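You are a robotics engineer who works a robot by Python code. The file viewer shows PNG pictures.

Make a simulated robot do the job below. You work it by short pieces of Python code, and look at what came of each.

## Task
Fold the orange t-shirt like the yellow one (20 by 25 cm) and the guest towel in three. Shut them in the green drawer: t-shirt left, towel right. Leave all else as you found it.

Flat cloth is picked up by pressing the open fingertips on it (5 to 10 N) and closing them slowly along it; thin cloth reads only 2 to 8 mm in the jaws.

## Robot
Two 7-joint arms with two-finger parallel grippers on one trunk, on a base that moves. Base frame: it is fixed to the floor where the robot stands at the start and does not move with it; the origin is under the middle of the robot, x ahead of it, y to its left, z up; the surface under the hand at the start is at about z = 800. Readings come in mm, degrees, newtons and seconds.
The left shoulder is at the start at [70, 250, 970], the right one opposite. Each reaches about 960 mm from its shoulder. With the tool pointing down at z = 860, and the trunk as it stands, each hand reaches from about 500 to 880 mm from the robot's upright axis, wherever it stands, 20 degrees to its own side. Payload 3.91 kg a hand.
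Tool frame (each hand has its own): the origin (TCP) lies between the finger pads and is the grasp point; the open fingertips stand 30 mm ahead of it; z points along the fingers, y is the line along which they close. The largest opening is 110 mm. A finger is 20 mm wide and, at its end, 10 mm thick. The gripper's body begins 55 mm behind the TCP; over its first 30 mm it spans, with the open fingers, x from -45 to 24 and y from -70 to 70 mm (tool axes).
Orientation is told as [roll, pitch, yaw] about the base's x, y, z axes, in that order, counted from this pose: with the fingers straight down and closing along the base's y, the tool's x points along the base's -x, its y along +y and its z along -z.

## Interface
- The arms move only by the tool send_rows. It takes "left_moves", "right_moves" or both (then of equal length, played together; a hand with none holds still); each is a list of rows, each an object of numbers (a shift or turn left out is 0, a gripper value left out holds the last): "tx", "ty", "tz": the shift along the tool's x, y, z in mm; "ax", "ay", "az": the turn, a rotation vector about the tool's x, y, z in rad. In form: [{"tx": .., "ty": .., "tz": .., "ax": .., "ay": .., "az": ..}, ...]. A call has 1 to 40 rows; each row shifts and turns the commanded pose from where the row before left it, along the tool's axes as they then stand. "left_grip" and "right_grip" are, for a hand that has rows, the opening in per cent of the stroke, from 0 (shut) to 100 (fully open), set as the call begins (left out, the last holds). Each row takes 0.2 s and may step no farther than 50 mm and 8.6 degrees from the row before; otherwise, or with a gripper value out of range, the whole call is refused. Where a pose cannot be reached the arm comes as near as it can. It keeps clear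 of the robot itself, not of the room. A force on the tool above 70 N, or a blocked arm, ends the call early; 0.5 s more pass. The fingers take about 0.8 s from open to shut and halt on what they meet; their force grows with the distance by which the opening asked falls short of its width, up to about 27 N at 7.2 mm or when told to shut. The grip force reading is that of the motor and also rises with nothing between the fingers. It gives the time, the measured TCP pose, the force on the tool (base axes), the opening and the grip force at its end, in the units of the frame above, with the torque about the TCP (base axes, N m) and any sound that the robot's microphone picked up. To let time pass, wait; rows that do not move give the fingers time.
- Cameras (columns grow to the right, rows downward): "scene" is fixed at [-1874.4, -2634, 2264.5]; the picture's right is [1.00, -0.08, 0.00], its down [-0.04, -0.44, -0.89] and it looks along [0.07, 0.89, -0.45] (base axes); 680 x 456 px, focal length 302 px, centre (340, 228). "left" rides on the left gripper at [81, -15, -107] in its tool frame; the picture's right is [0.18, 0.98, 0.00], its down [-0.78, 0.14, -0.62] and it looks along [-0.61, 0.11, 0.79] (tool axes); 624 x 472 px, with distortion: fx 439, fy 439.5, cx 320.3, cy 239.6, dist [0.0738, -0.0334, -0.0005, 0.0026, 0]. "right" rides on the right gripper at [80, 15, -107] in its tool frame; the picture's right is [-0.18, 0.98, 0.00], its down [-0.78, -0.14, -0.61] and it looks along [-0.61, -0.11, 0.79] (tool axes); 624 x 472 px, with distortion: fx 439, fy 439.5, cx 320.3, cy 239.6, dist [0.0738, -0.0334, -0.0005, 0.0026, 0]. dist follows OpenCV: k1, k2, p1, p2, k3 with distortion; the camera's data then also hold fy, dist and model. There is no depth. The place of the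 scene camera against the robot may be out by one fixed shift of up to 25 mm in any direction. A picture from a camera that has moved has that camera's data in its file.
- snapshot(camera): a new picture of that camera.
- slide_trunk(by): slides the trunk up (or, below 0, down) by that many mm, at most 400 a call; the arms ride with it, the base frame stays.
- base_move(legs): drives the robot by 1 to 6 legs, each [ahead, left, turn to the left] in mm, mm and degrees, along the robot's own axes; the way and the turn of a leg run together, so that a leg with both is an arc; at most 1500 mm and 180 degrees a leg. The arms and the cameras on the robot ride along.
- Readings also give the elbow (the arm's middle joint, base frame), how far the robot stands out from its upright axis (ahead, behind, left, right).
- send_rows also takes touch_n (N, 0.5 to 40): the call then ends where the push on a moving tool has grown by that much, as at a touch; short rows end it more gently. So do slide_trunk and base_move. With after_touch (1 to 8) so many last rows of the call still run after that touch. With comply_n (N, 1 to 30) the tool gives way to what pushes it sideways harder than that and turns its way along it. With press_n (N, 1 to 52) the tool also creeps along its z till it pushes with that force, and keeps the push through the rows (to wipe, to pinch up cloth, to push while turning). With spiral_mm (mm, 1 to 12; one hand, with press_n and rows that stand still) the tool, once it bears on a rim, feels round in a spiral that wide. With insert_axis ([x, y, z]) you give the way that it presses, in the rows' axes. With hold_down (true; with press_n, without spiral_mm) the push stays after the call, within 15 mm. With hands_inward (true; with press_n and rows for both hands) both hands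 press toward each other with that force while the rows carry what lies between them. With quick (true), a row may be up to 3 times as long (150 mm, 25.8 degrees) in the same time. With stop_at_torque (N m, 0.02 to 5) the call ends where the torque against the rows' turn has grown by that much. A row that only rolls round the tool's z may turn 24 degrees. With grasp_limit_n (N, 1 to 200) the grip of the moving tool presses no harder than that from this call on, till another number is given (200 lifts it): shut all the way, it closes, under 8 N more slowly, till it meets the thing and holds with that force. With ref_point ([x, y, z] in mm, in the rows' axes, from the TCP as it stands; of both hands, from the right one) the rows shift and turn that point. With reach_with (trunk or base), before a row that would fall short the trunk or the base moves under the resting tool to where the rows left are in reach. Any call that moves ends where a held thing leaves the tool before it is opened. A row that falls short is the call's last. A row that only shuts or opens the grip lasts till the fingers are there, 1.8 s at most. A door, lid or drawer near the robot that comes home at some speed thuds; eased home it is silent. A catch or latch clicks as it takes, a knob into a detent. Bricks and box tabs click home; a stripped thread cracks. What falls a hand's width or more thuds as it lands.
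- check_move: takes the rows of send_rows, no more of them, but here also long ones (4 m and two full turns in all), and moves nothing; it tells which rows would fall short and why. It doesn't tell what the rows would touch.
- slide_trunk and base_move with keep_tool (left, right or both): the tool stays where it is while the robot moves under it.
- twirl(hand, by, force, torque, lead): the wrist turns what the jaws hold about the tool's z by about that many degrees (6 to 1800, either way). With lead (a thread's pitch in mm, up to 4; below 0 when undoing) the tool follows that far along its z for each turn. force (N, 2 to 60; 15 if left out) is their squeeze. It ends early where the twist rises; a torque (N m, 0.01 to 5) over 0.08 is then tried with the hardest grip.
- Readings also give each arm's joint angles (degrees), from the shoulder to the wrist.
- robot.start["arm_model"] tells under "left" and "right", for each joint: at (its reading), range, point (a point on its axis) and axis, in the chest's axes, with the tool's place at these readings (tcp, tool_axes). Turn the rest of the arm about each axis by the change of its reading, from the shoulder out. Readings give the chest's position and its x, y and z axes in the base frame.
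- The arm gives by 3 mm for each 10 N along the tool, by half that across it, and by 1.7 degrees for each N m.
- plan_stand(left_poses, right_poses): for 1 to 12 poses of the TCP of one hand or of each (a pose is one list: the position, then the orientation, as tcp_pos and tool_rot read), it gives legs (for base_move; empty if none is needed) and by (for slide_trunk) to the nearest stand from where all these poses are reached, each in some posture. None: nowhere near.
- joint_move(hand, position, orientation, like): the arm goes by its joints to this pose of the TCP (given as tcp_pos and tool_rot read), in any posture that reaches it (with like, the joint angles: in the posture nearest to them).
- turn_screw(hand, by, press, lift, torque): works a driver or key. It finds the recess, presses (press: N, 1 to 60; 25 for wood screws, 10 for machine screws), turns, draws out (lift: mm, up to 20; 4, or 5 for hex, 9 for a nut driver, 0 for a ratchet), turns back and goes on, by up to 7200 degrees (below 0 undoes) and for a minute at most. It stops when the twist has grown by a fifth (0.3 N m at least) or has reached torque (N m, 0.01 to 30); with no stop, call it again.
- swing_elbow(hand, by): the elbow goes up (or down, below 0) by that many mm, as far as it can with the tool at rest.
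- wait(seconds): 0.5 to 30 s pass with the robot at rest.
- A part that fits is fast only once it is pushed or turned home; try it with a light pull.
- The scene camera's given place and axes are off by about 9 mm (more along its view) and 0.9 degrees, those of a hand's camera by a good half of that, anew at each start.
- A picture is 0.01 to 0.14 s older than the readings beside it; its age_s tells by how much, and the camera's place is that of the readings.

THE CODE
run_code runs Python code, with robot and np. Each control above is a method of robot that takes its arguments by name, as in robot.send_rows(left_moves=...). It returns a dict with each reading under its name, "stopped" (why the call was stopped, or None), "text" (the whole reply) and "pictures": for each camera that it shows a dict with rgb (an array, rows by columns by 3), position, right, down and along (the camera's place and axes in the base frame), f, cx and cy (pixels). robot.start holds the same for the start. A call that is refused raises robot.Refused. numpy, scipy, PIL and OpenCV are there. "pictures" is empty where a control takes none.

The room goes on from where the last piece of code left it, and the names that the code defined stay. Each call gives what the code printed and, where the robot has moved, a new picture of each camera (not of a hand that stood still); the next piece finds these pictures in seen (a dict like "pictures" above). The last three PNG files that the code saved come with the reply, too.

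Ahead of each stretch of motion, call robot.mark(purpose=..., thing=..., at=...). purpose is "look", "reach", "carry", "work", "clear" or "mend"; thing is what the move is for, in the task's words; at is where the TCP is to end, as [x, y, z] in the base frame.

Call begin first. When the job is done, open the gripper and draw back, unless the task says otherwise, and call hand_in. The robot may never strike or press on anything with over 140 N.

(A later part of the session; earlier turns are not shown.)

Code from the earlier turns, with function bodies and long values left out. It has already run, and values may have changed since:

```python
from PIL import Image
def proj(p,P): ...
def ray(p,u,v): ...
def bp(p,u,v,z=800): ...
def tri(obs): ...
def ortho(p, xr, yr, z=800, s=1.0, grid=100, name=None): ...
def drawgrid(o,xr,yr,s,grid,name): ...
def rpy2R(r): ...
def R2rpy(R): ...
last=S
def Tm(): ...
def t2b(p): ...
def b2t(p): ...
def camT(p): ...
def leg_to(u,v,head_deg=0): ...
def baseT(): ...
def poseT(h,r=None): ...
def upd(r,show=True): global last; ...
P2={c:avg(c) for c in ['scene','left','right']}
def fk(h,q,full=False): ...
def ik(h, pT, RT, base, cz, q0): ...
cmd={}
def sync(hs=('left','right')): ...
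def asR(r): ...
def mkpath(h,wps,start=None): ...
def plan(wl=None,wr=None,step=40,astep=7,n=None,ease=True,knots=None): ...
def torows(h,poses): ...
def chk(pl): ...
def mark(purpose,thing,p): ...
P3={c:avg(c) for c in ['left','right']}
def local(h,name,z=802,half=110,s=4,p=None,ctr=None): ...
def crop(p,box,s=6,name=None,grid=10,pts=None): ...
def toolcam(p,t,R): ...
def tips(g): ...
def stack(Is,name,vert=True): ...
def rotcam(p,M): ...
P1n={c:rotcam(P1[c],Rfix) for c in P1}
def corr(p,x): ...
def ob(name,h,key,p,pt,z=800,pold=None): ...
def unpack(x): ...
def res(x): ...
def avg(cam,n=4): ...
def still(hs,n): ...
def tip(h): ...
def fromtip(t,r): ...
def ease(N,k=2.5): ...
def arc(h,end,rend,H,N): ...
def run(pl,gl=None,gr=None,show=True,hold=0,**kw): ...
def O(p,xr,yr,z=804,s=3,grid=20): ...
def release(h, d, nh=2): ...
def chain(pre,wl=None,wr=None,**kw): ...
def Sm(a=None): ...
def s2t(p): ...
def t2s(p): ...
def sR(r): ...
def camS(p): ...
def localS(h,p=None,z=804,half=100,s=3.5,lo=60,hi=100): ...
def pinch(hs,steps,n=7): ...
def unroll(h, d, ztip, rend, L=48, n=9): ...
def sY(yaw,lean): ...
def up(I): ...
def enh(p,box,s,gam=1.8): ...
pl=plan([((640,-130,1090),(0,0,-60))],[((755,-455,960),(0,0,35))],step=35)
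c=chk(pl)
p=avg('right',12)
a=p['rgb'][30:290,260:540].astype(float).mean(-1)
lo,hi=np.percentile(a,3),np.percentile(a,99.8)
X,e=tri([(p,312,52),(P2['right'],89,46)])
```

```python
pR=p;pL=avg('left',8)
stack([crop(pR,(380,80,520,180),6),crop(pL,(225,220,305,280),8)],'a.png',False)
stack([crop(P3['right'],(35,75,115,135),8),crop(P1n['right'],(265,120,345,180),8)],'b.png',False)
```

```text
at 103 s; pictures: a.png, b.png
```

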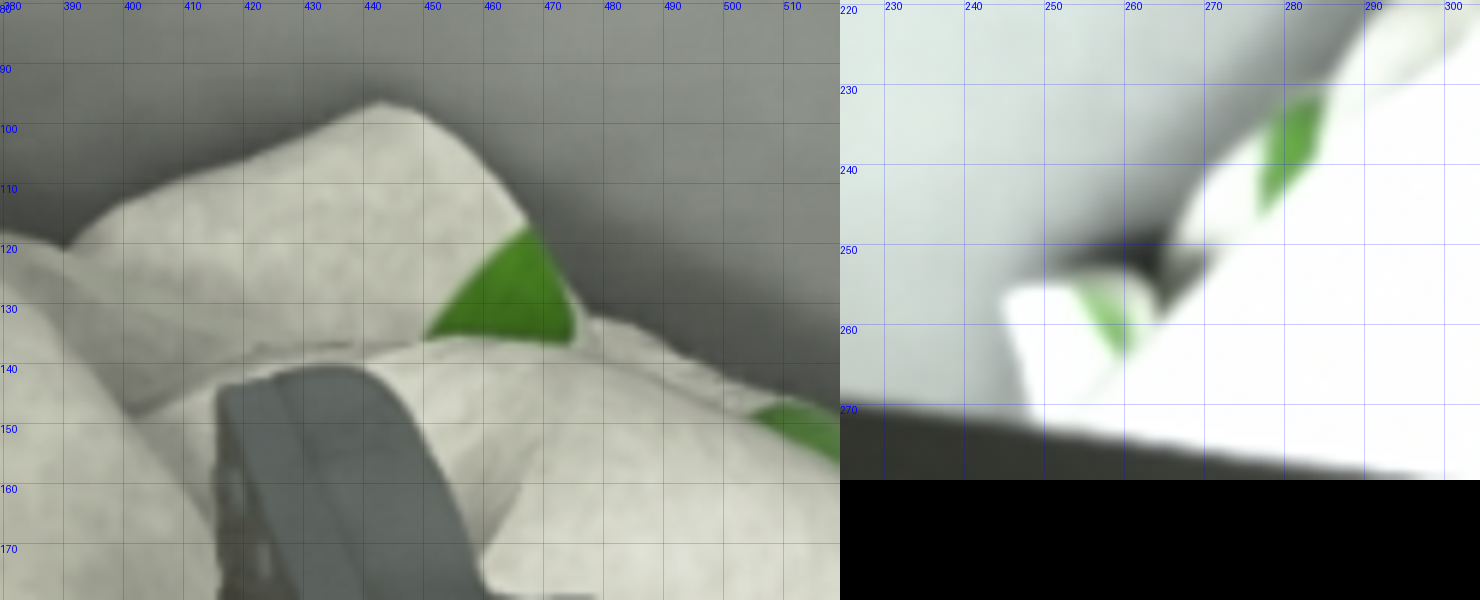

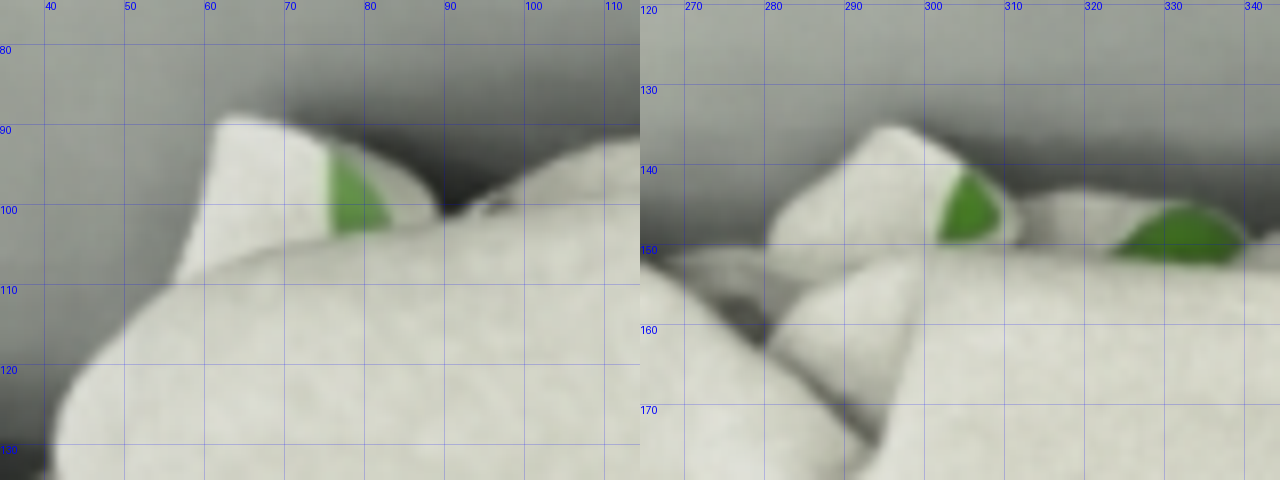

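```python
for n,o in dict(corner=[(442.5,96.5),(244.7,255.7),(62,89),(294.5,135)],stripe=[(467.5,117),(253.7,255),(75.8,93),(305.3,140.5)]).items():
    X,e=tri([(q,*uv) for q,uv in zip([pR,pL,P3['right'],P1n['right']],o)]);print(n,X.round(1),e)
    X,e=tri([(q,*uv) for q,uv in zip([pR,pL],o)]);print('   now only',X.round(1),e)
for z in (802,810,820): print(z,[bp(pR,*uv,z).round(1)[:2] for uv in [(442.5,96.5),(467.5,117),(398,114),(390,121),(451,135),(420,137),(475,136)]])
print(pR['position'],pL['position'])
stack([crop(pL,(285,160,405,290),7),crop(P3['right'],(160,50,290,180),7)],'a.png',False)
```

```text
corner [ 736.9 -382.3  798.3] [array([ 4.6, -4.7]), array([ 2.5, -3.1]), array([-3.9,  3.3]), array([-1.1,  1.1])]
   now only [ 737.8 -385.3  802.4] [array([ 1.2, -3. ]), array([1.2, 0.9])]
stripe [ 739.2 -365.6  809.7] [array([ 4.5, -3.8]), array([ 2.1, -3.6]), array([-3.9,  3.2]), array([-1.2,  1.3])]
   now only [ 740.3 -368.8  813.6] [array([ 0.8, -1.8]), array([0.8, 0.6])]
802 [array([ 739.7, -384.8]), array([ 744. , -362.8]), array([ 760.5, -403.7]), array([ 766.5, -405.9]), array([ 758.3, -364.9]), array([ 767.8, -382.4]), array([ 752.5, -350.4])]
810 [array([ 738. , -388.1]), array([ 742.2, -366.8]), array([ 758.1, -406.5]), array([ 764. , -408.6]), array([ 756. , -368.9]), array([ 765.2, -385.8]), array([ 750.4, -354.8])]
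820 [array([ 735.9, -392.3]), array([ 739.9, -371.8]), array([ 755.2, -409.9]), array([ 760.9, -412. ]), array([ 753.2, -373.8]), array([ 762. , -390.1]), array([ 747.8, -360.2])]
[ 682.50830415 -497.36681023 1070.67608152] [ 588.14090606  -70.23333302 1203.08414755]
at 103 s; pictures: a.png
```

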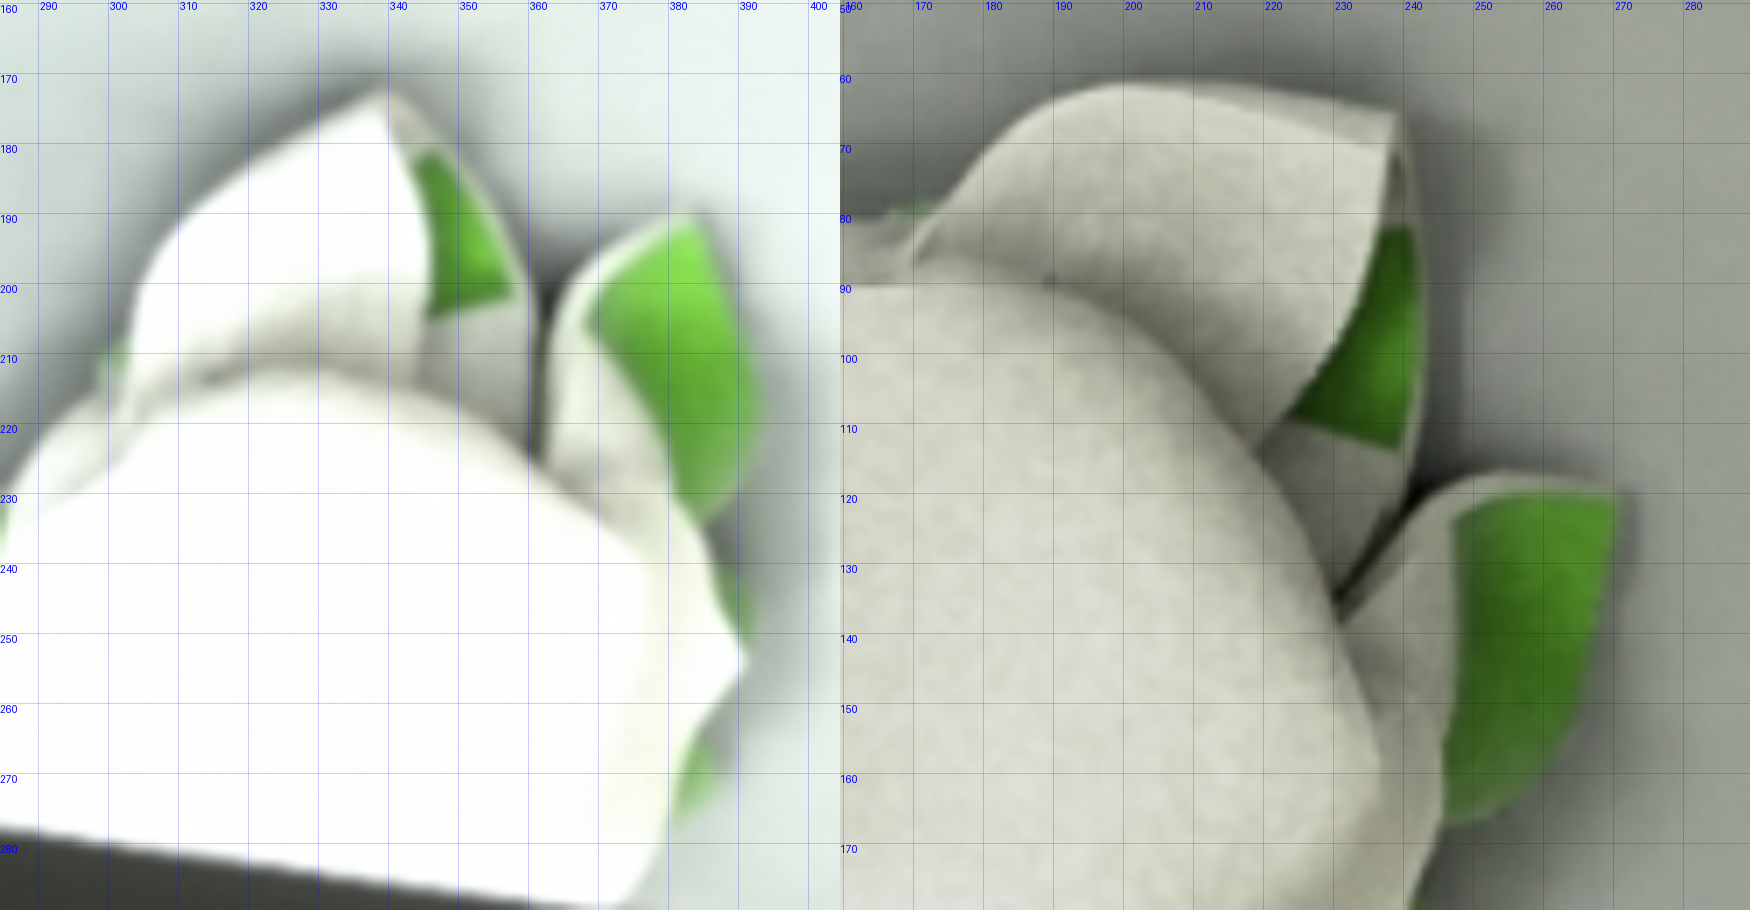

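```python
def Ryl(yaw,lean,roll=0):
    # lean>0: the hand leans back (to the camera's side), the fingers point ahead
    return rpy2R((roll,-lean,yaw))
RC=Ryl(20,30); print(RC.round(2))
edge=np.array([750,-381,802.]); tipc=edge-10*RC[:,0]; tcp=tipc-30*RC[:,2]; print(tipc,tcp)
pl=plan(None,[(tcp-45*RC[:,2]+[0,0,8],RC)],step=30)
c=chk(pl)
if 'every row is in reach' in c['text']:
    mark('reach','guest towel, near corner',tcp)
    run(pl,gr=26); sync()
    pR2=avg('right',8)
    pts=[edge+sg*w*RC[:,1] for sg in(-1,1) for w in (14,24)]+[edge]
    crop(pR2,(200,40,460,260),5,'a.png',grid=20,pts=proj(pR2,np.array(pts)))
```

```text
[[-0.81 -0.34  0.47]
 [-0.3   0.94  0.17]
 [-0.5   0.   -0.87]]
[ 758.13797681 -378.03801867  807.        ] [ 744.0425875  -383.16832082  832.98076211]
check: every row is in reach
t 104.7 stopped: None baseT [ 294.8 -320.5    0.8] chest z 1297.5
  left [ 640.1 -130.9 1089.8] [  0.1   0.  -60. ] F [-0.2  0.   0.3] gap 109.6 gf 0.0 q [78, 52, -81, 144, 85, -96, 30]
  right [ 723.1 -390.   879.3] [  0.3 -30.1  19.6] F [ 0.2 -0.7 -0.7] gap 28.9 gf 0.2 q [68, 34, -114, 125, 21, -72, 92]
at 105 s; pictures: scene, right, a.png
```

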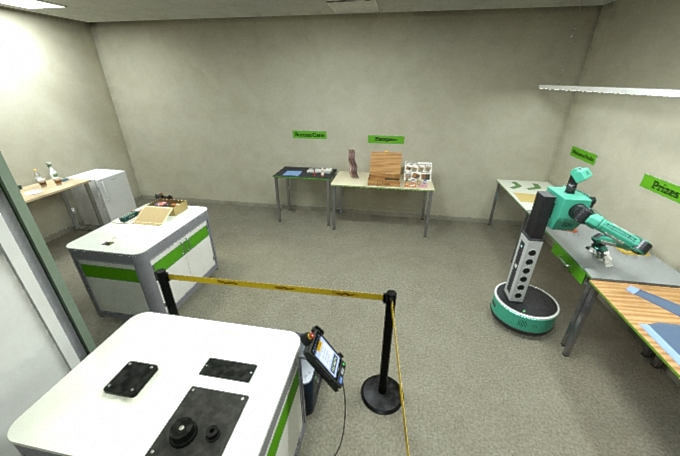

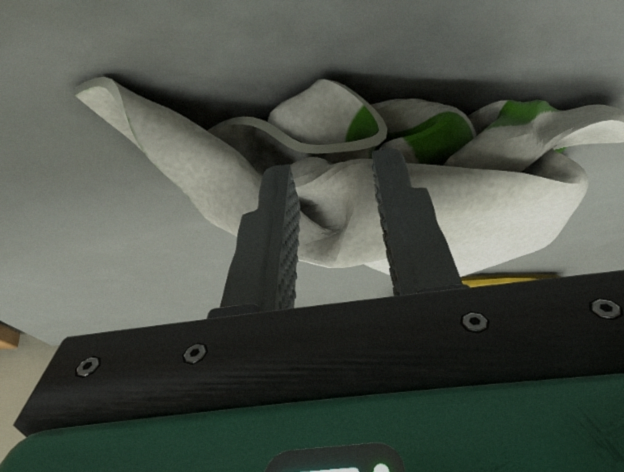

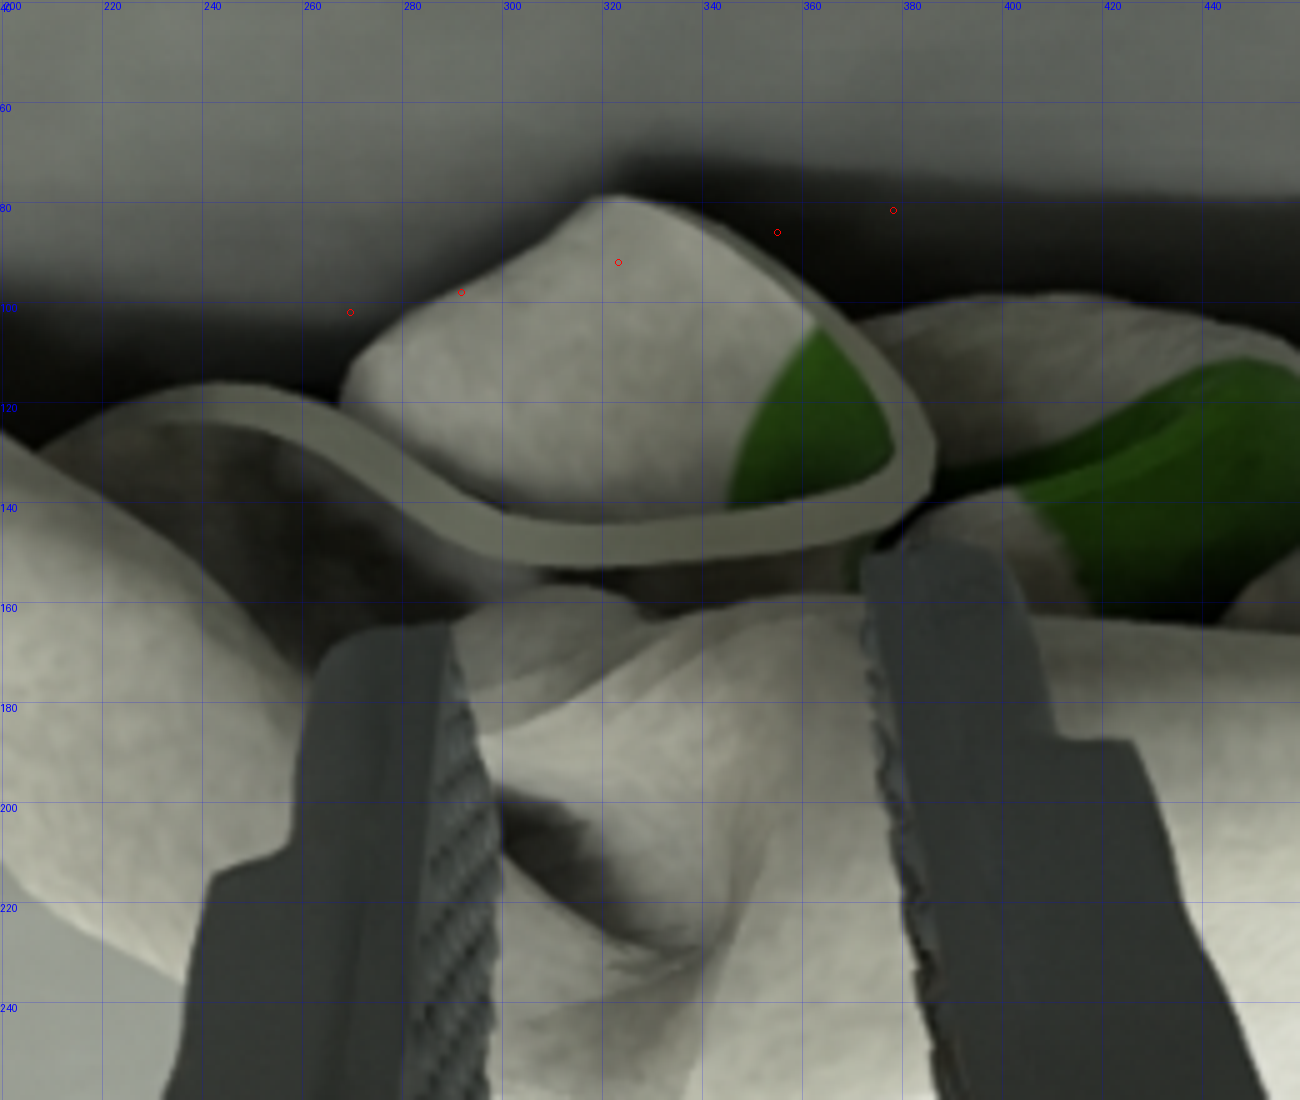

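```python
for n,a,b in [('corner',(442.5,96.5),(319,79)),('stripe',(467.5,117),(363,105)),('uturn',(475,134),(378,130))]:
    X,e=tri([(pR,*a),(pR2,*b)]);print(n,X.round(1),e)
def curve3d(pa,ca,pb,cb):
    cb=np.array(cb,float);tt=np.linspace(0,len(cb)-1,200);cbb=np.stack([np.interp(tt,np.arange(len(cb)),cb[:,i]) for i in (0,1)],-1)
    out=[]
    for uv in ca:
        best=min(((np.abs(np.concatenate(e)).sum(),X) for X,e in (tri([(pa,*uv),(pb,*w)]) for w in cbb)),key=lambda t:t[0]);out.append(np.r_[best[1],best[0]])
    return np.array(out).round(1)
print('upper edge',curve3d(pR2,[(360,138),(340,142),(320,144),(300,142),(280,130),(260,119)],pR,[(475,137),(450,136),(420,137),(405,131),(390,122),(380,118)]))
print('boundary',curve3d(pR2,[(310,87),(295,96),(280,103),(270,113)],pR,[(442,96),(420,106),(398,114),(390,121)]))
print(pR2['position'])
```

```text
corner [ 739.2 -385.6  804.8] [array([0.4, 0.3]), array([-0.7, -0.4])]
stripe [ 741.2 -368.1  814.7] [array([1.4, 0.9]), array([-2.1, -1. ])]
uturn [ 746.  -361.4  823.2] [array([1.8, 1. ]), array([-2.6, -1.2])]
upper edge [[ 7.485e+02 -3.678e+02  8.262e+02  2.000e-01]
 [ 7.517e+02 -3.758e+02  8.263e+02  1.000e-01]
 [ 7.564e+02 -3.833e+02  8.243e+02  1.000e-01]
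 [ 7.623e+02 -3.907e+02  8.195e+02  1.000e-01]
 [ 7.651e+02 -3.988e+02  8.114e+02  1.000e-01]
 [ 7.661e+02 -4.073e+02  8.052e+02  1.000e-01]]
boundary [[ 7.395e+02 -3.893e+02  8.091e+02  1.000e-01]
 [ 7.466e+02 -3.944e+02  8.079e+02  1.000e-01]
 [ 7.538e+02 -3.997e+02  8.059e+02  1.000e-01]
 [ 7.557e+02 -4.041e+02  8.099e+02  1.000e-01]]
[ 600.96802696 -425.55575884  933.01626028]
at 105 s; pictures: none, as the robot has not moved
```

```python
RC=Ryl(28,35); f=np.array([np.cos(np.radians(28)),np.sin(np.radians(28)),0]); y=RC[:,1]
edge=np.array([739.2,-385.6,802.])+7*f-3*y; tcp=edge-10*RC[:,0]-30*RC[:,2]
pl=plan(None,[(tcp-26*RC[:,2],RC),(tcp-4*RC[:,2],RC)],step=14)
run(pl,gr=21)
ax=(RC.T@np.array([0,0,-1.])).round(3).tolist()
mark('work','guest towel, pinch the corner',tcp)
try:
    r=run(still(['right'],5),press_n=6,insert_axis=ax)
except robot.Refused as e:
    print('refused',e); r=run(still(['right'],5),press_n=6)
```

```text
t 106.1 stopped: None baseT [ 294.8 -320.5    0.8] chest z 1297.6
  left [ 639.9 -131.  1089.9] [  0.1   0.  -60. ] F [-0.2  0.   0.3] gap 109.6 gf 0.1 q [78, 52, -81, 144, 85, -96, 30]
  right [ 737.3 -390.2  836.3] [ -0.1 -34.9  27.9] F [ 0.5 -0.7 -0.5] gap 23.0 gf 0.1 q [65, 34, -118, 119, 10, -62, 89]
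t 107.3 stopped: None baseT [ 294.8 -320.5    0.8] chest z 1297.8
  left [ 639.6 -131.  1090. ] [  0.1  -0.1 -60.1] F [-0.1 -0.   0.3] gap 109.6 gf 0.1 q [78, 52, -81, 144, 85, -96, 30]
  right [ 736.8 -390.5  828.6] [ -0.3 -35.1  28.1] F [ 0.9 -1.5  6.7] gap 23.2 gf 0.5 q [64, 34, -118, 118, 9, -61, 89]
at 107 s; pictures: scene, right
```

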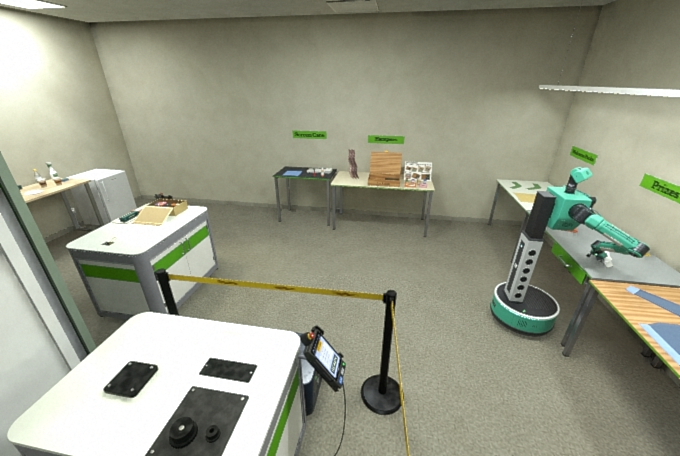

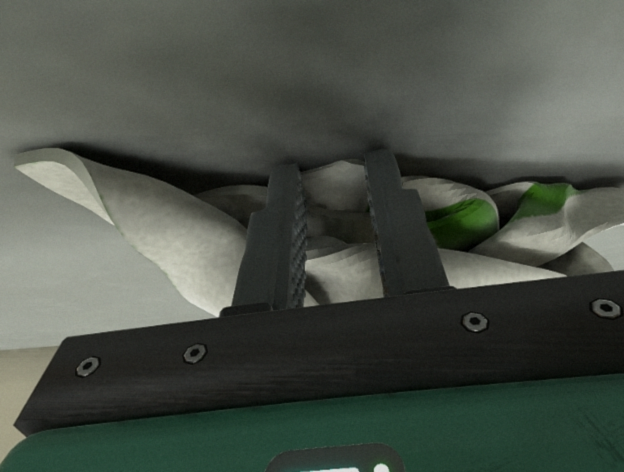

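```python
p=avg('right',10); q=dict(p); q['rgb']=(np.clip(p['rgb']/150.,0,1)**0.8*255).astype(np.uint8)
crop(q,(190,120,470,320),5,grid=0).rotate(180).save('a.png')
print(bp(p,345,160,803),bp(p,345,160,800))
```

```text
[ 738.47464109 -384.1593934   803.        ] [ 743.85117762 -381.46913653  800.        ]
at 107 s; pictures: a.png
```

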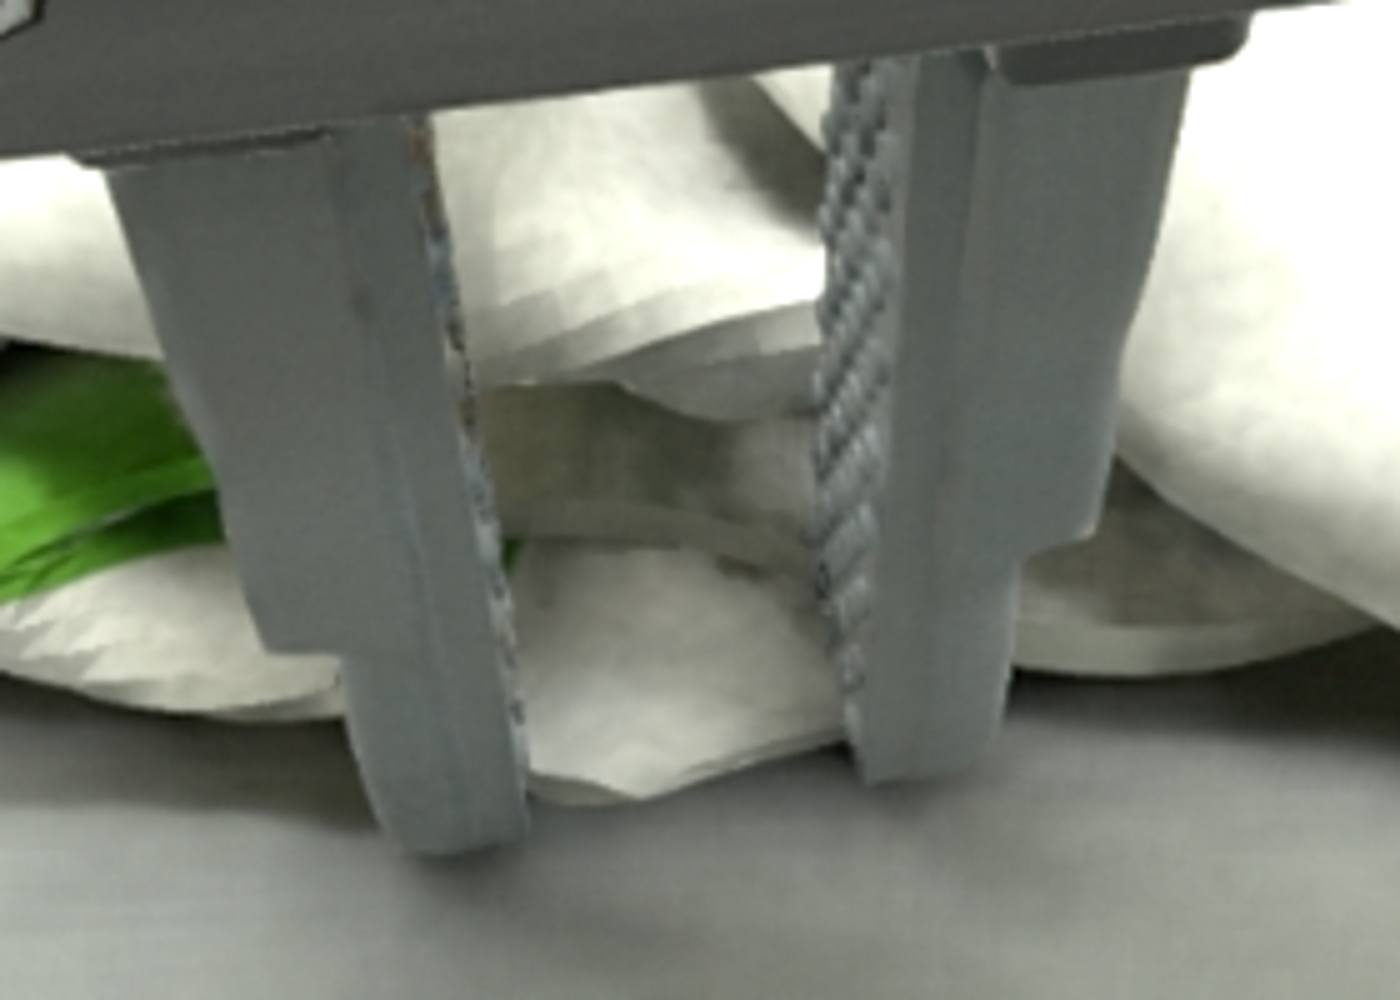

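```python
r=run(still(['right'],2),gr=13,press_n=6,insert_axis=ax,show=False)
r=run(still(['right'],4),gr=0,press_n=6,insert_axis=ax)
p=avg('right',10); q=dict(p); q['rgb']=(np.clip(p['rgb']/150.,0,1)**0.8*255).astype(np.uint8)
crop(q,(190,120,470,320),4,grid=0).rotate(180).save('a.png')
```

```text
t 113.9 stopped: None baseT [ 294.8 -320.5    0.8] chest z 1297.6
  left [ 639.8 -131.  1089.9] [  0.1   0.  -60. ] F [0.1 0.1 0.4] gap 109.6 gf 0.1 q [78, 52, -81, 144, 85, -96, 30]
  right [ 736.7 -390.9  828.6] [ -0.5 -35.1  28.1] F [ 1.5 -1.6  3.9] gap 5.7 gf 4.7 q [64, 34, -117, 118, 9, -61, 89]
at 114 s; pictures: scene, right, a.png
```

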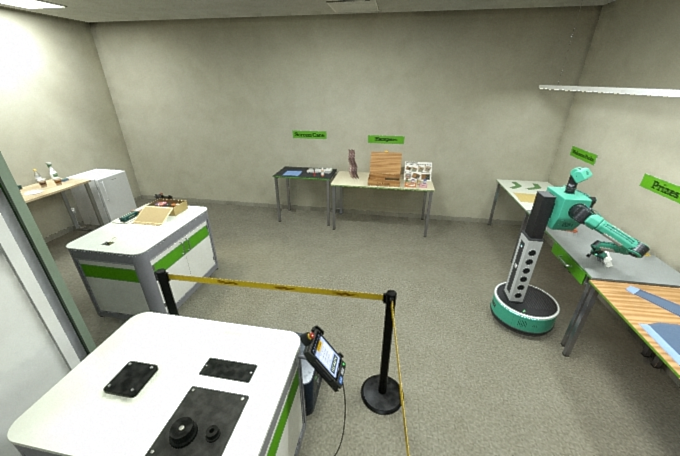

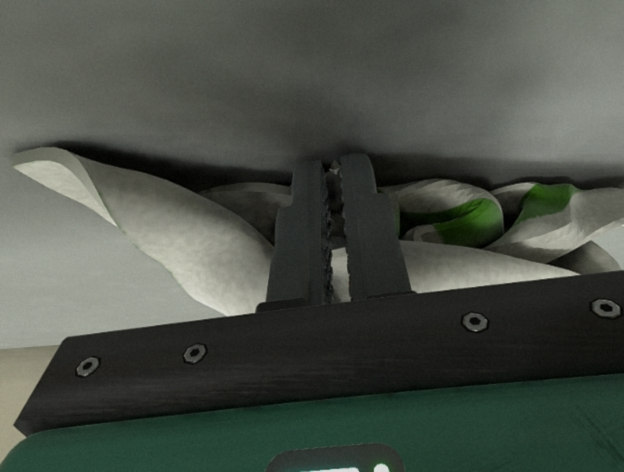

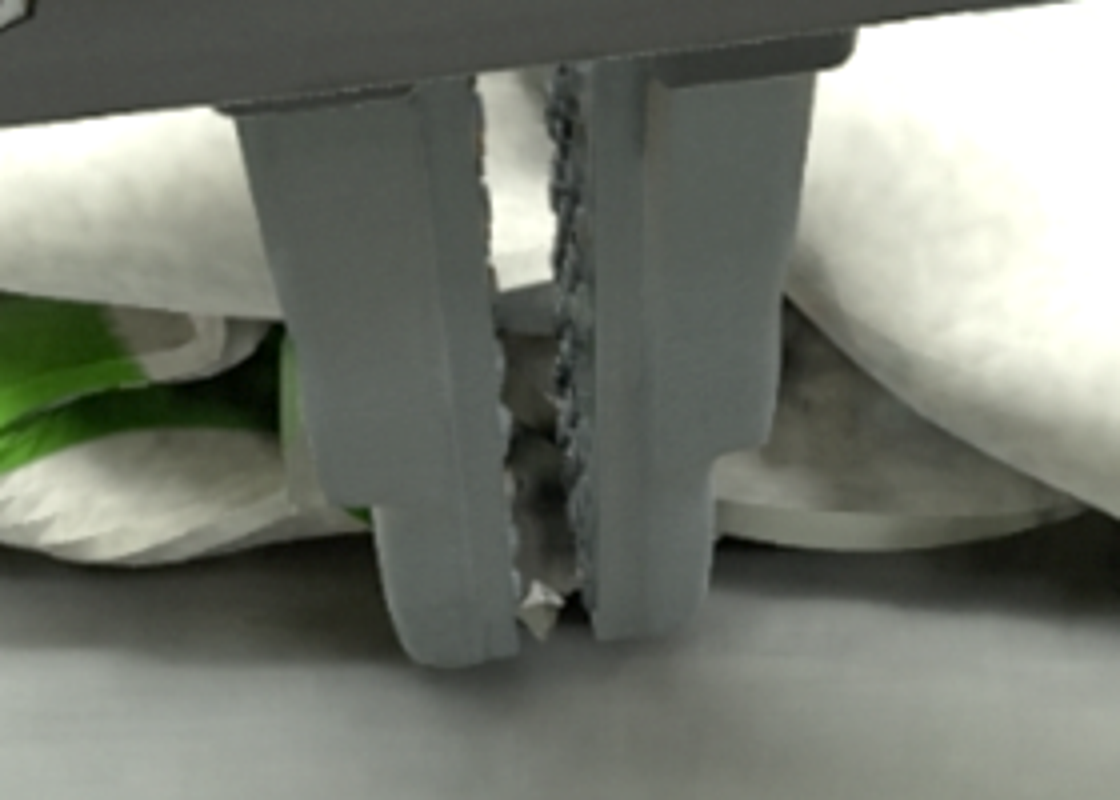

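```python
sync(); p0,R_=cmd['right']
B=baseT()
print(ik('left',(700,-90,1090),Ryl(-90,60),B,1498,np.array(last['left_joint angles'])))
print(ik('left',(700,-90,1000),Ryl(-90,45),B,1298,np.array(last['left_joint angles'])))
pl=plan(None,[(p0+[-14,-7,14],R_),(p0+[-25,-12,70],Ryl(28,28)),(p0+[-15,-10,150],Ryl(28,18))],step=18)
mark('carry','guest towel, lift it by the corner',[730,-400,1370])
r=run(pl,gr=0);sync()
```

```text
(array([ 15.65045074,  63.11984298, -49.98109584, 108.58024988,
       119.12704309, -47.11690299, -87.89993466]), np.float64(0.00679659287988308), np.float64(35.41975012326718), array([ 418.77985014,  282.70604623, 1313.68550508]))
(array([ 52.28106215,  74.08606069, -76.56921092, 124.91524729,
       106.28457301, -46.11807222, -57.89444393]), np.float64(0.005103836267733262), np.float64(19.08475271494386), array([ 457.5828552 ,  312.95172854, 1222.69515114]))
t 116.5 stopped: None baseT [ 294.8 -320.5    0.8] chest z 1297.9
  left [ 640.1 -130.9 1089.8] [  0.1   0.  -60.1] F [-0.4  0.1  0.2] gap 109.6 gf 0.1 q [78, 52, -81, 144, 85, -96, 30]
  right [ 722.2 -400.3  977.1] [  0.2 -18.1  28.3] F [ 0.7 -0.3 -0.9] gap 2.4 gf 26.8 q [84, 36, -110, 131, 52, -70, 77]
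at 117 s; pictures: scene, right
```

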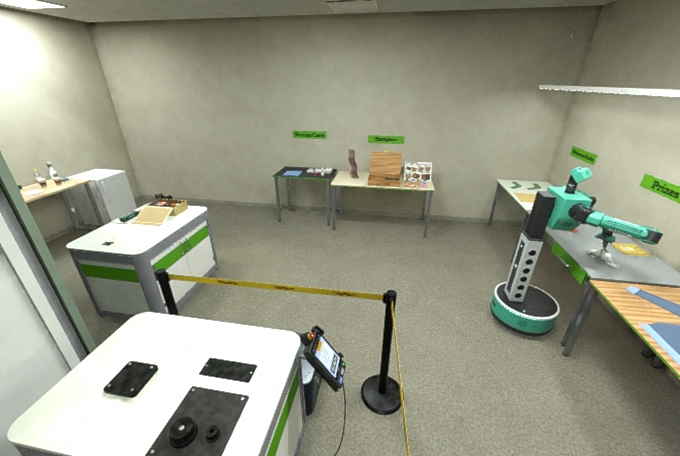

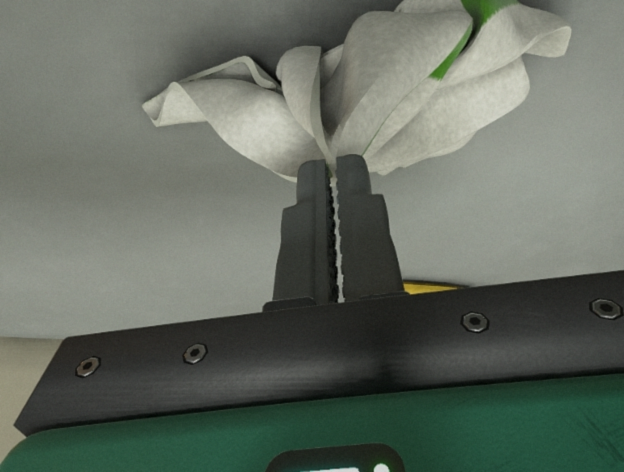

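```python
upd(robot.slide_trunk(by=190),False);sync()
pl=plan([((700,-70,1090),Ryl(-90,60))],[((750,-400,1375),Ryl(28,0))],step=28)
c=chk(pl)
if 'every row is in reach' in c['text']:
    run(pl,hold=3); sync()
    P18={h:avg(h) for h in ('left','right','scene')}
    crop(P18['scene'],(540,160,660,290),7,'b.png',grid=0)
    Image.fromarray(P18['left']['rgb']).rotate(180).resize((1248,944),Image.LANCZOS).save('a.png')
```

```text
check: every row is in reach
t 124.3 stopped: None baseT [ 294.8 -320.5    0.8] chest z 1486.7
  left [ 699.4  -70.2 1091. ] [ -0.5 -60.  -89.7] F [-0.3 -0.5 -0.6] gap 109.6 gf 0.0 q [38, 71, -77, 110, 135, -40, -99]
  right [ 750.4 -400.3 1376.1] [ 0.1  0.2 28.2] F [ 0.1 -0.1 -0.9] gap 2.4 gf 26.8 q [106, 34, -94, 120, 104, -87, 58]
at 127 s; pictures: scene, right, left, b.png, a.png
```

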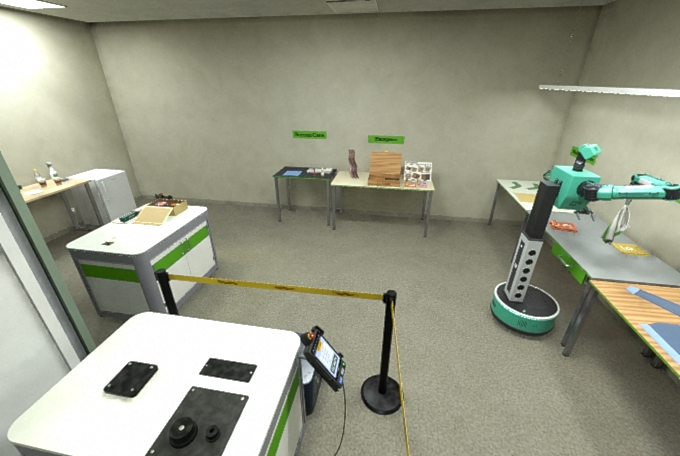

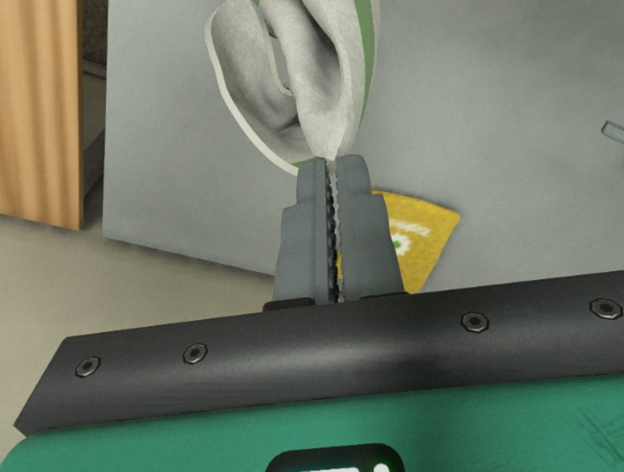

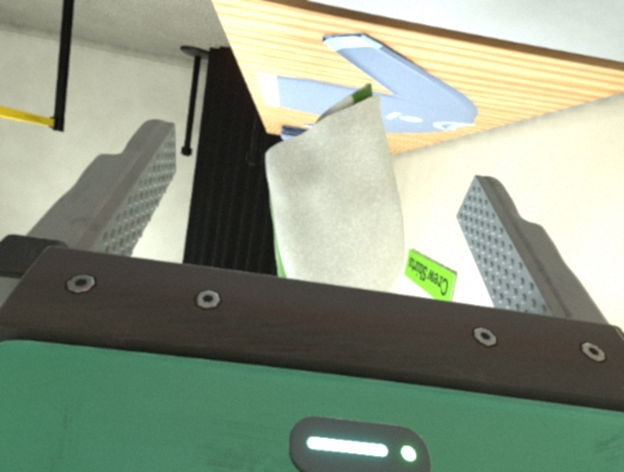

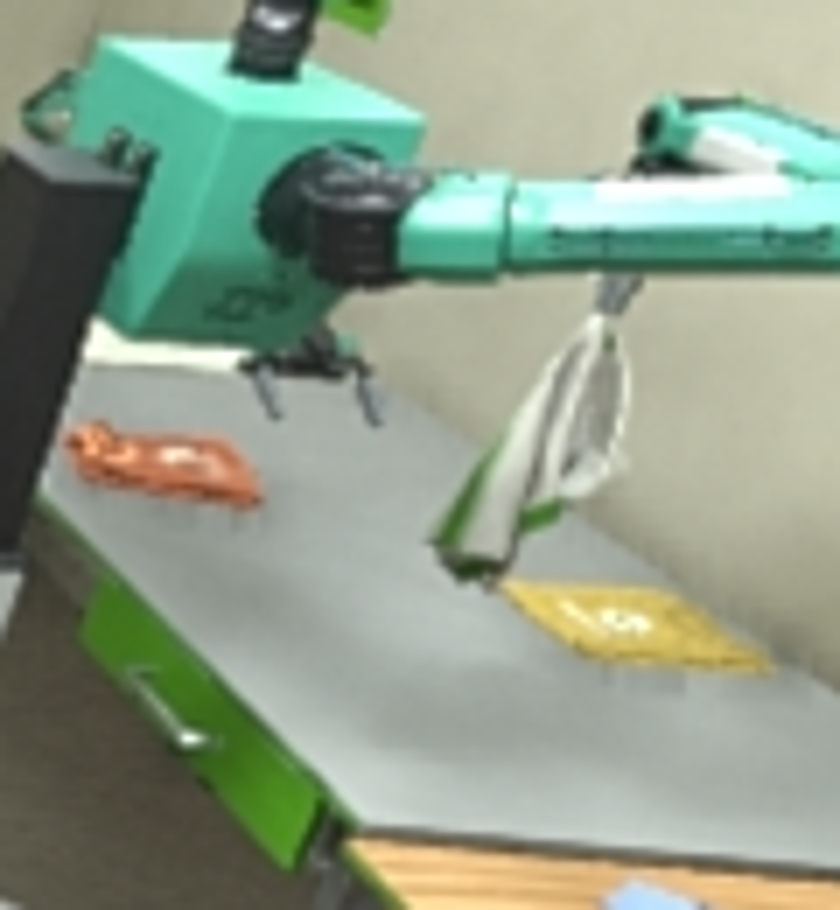

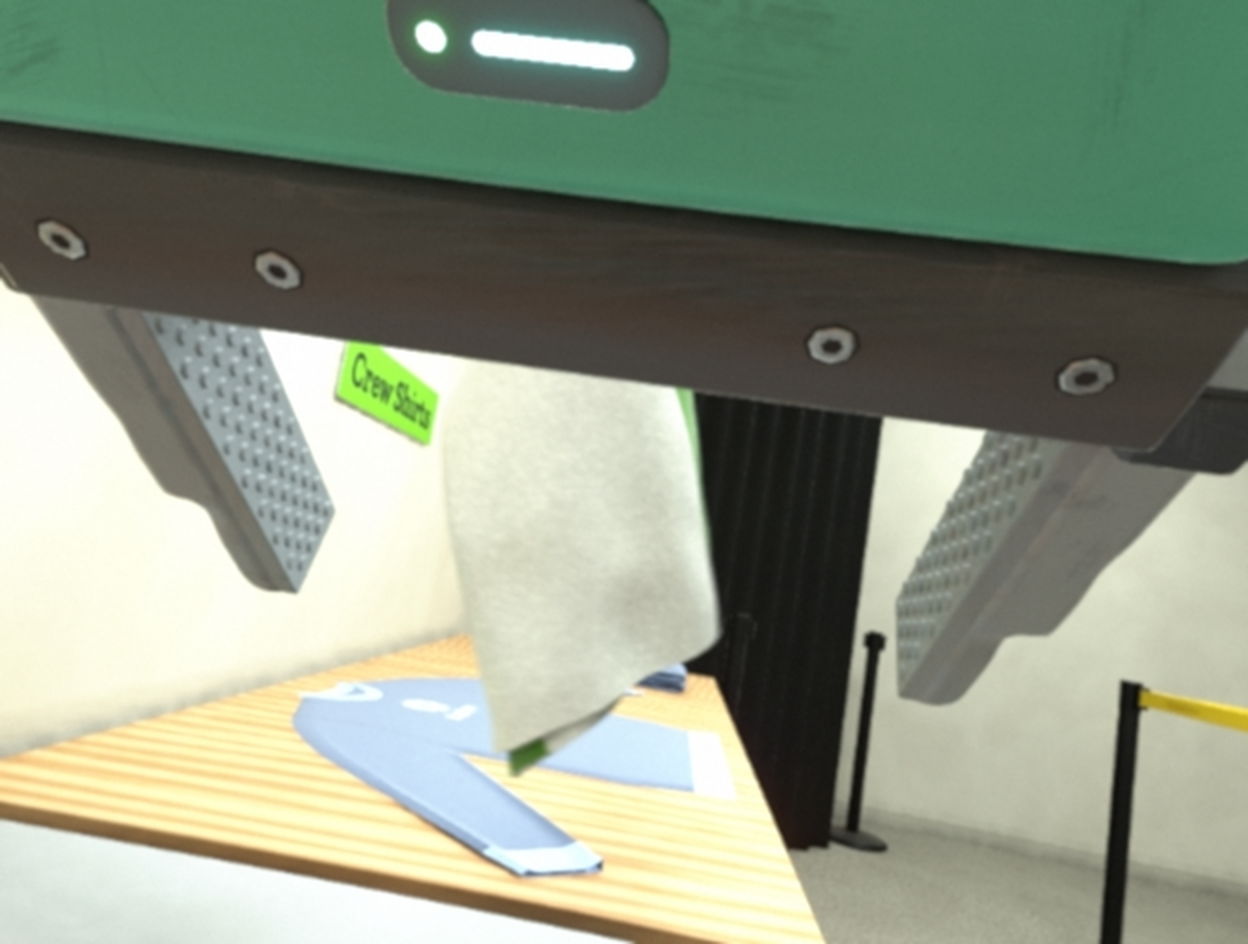

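```python
p=avg('right',8); pl_=avg('left',8); ps=avg('scene',16)
Image.fromarray(p['rgb'][0:200,180:420]).resize((1200,1000),Image.LANCZOS).rotate(180).save('a.png')
Image.fromarray(ps['rgb'][195:250,595:637]).resize((42*18,55*18),Image.LANCZOS).save('b.png')
def onplane(p,u,v,ax,val):
    d=ray(p,u,v);return p['position']+d*(val-p['position'][ax])/d[ax]
for uv in [(370,85),(374,96),(266,152),(280,275),(405,260)]: print(uv,onplane(pl_,*uv,1,-390).round())
for uv in [(625.5,205),(601.5,237.5),(610,243),(628,227),(617,233),(629,214)]: print(uv,onplane(ps,*uv,1,-400).round())
```

```text
(370, 85) [ 755. -390.  977.]
(374, 96) [ 761. -390.  987.]
(266, 152) [ 663. -390. 1060.]
(280, 275) [ 696. -390. 1183.]
(405, 260) [ 826. -390. 1147.]
(625.5, 205) [ 727. -400. 1350.]
(601.5, 237.5) [ 661. -400. 1047.]
(610, 243) [ 740. -400. 1002.]
(628, 227) [ 815. -400. 1161.]
(617, 233) [ 757. -400. 1100.]
(629, 214) [ 780. -400. 1276.]
at 127 s; pictures: a.png, b.png
```

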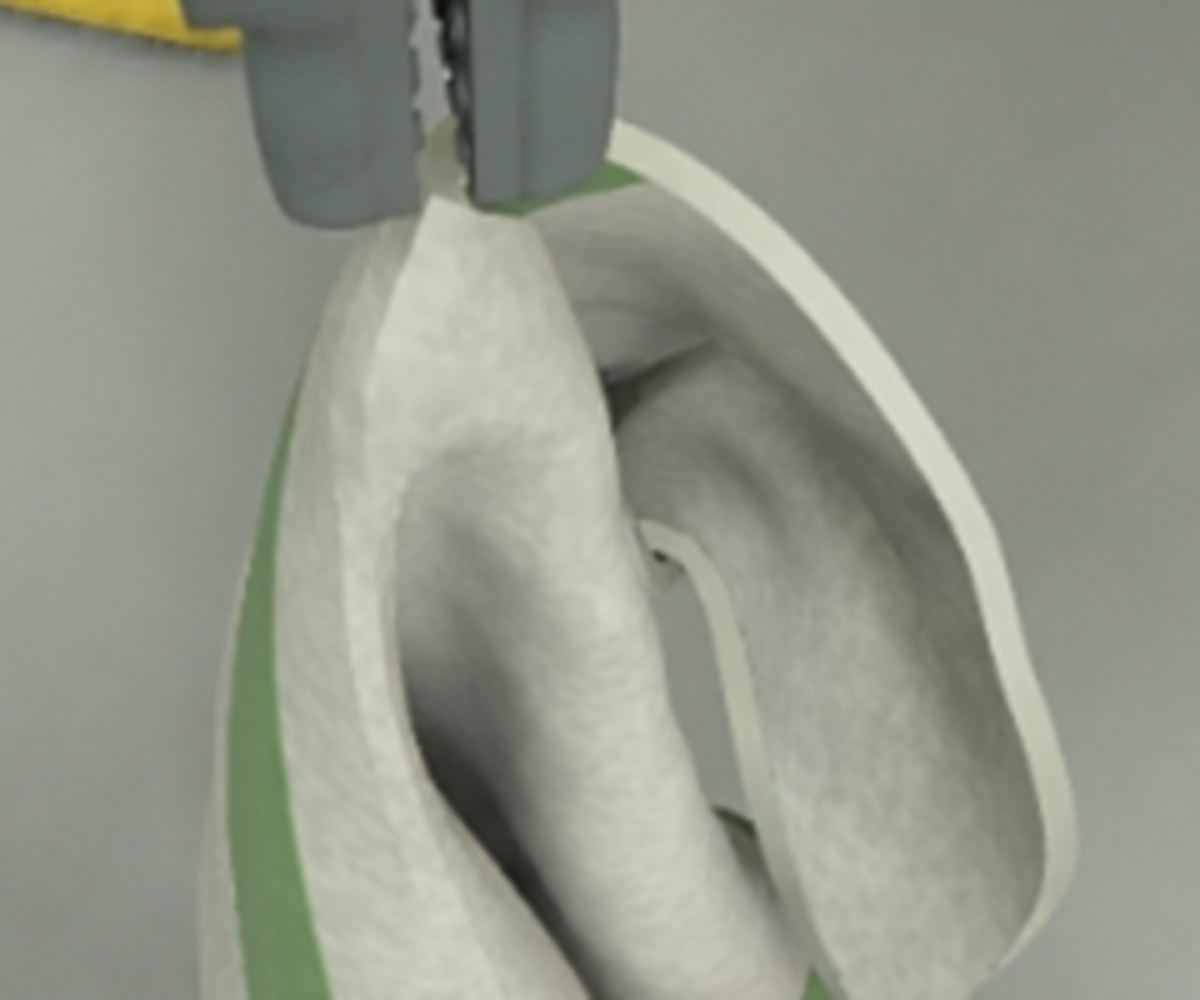

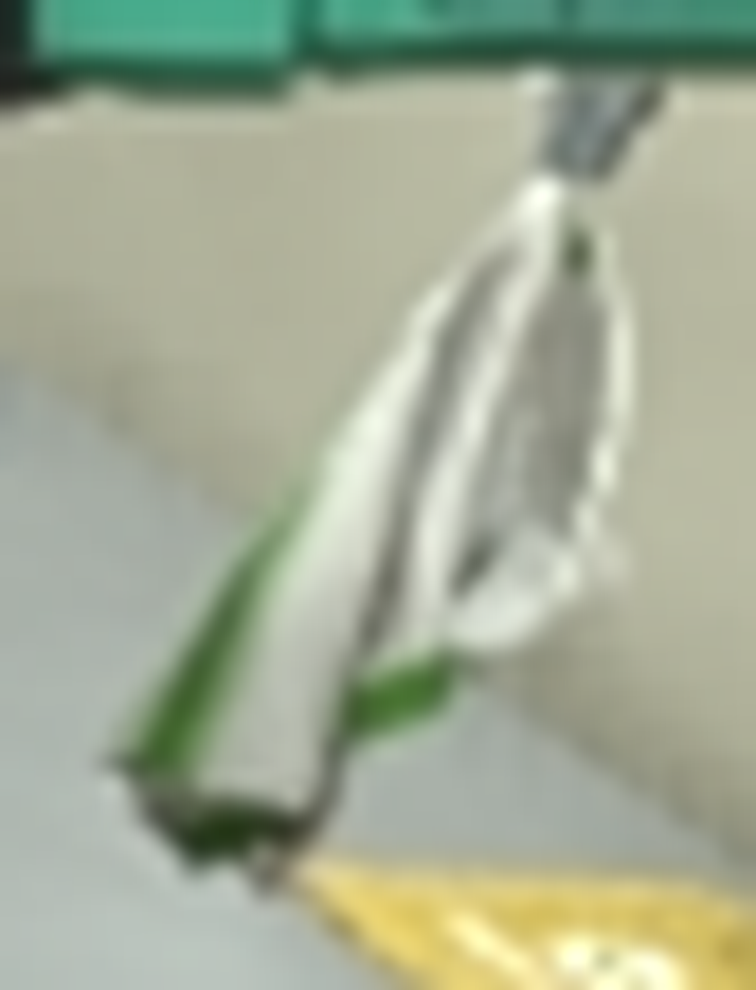

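```python
pl=plan(None,[((790,-420,1375),Ryl(-60,0))],step=20,astep=5)
c=chk(pl)
if 'every row is in reach' in c['text']:
    mark('carry','guest towel, turn its second corner to the left hand',[790,-420,1375])
    run(pl,hold=4); sync()
    P19={h:avg(h,6) for h in ('left','right','scene')}
    Image.fromarray(P19['scene']['rgb'][190:255,595:650]).resize((55*14,65*14),Image.LANCZOS).save('b.png')
    crop(P19['left'],(240,40,500,320),4,'a.png',grid=20)
```

```text
check: every row is in reach
t 128.2 stopped: stopped in row 6 (right hand): the held thing left the tool; the commanded pose is now the measured one baseT [ 294.8 -320.5    0.8] chest z 1486.8
  left [ 699.3  -70.3 1090.9] [ -0.4 -60.  -89.7] F [-0.2 -0.6 -0.6] gap 109.6 gf 0.1 q [38, 71, -77, 110, 135, -40, -99]
  right [ 760.4 -405.4 1376.9] [-0.2 -0.1  6.7] F [ 0.1  0.  -0.1] gap 0.0 gf 21.0 q [107, 34, -96, 119, 104, -87, 78]
  note: ['stopped in row 6 (right hand): the held thing left the tool; the commanded pose is now the measured one']
at 129 s; pictures: scene, right, b.png, a.png
```

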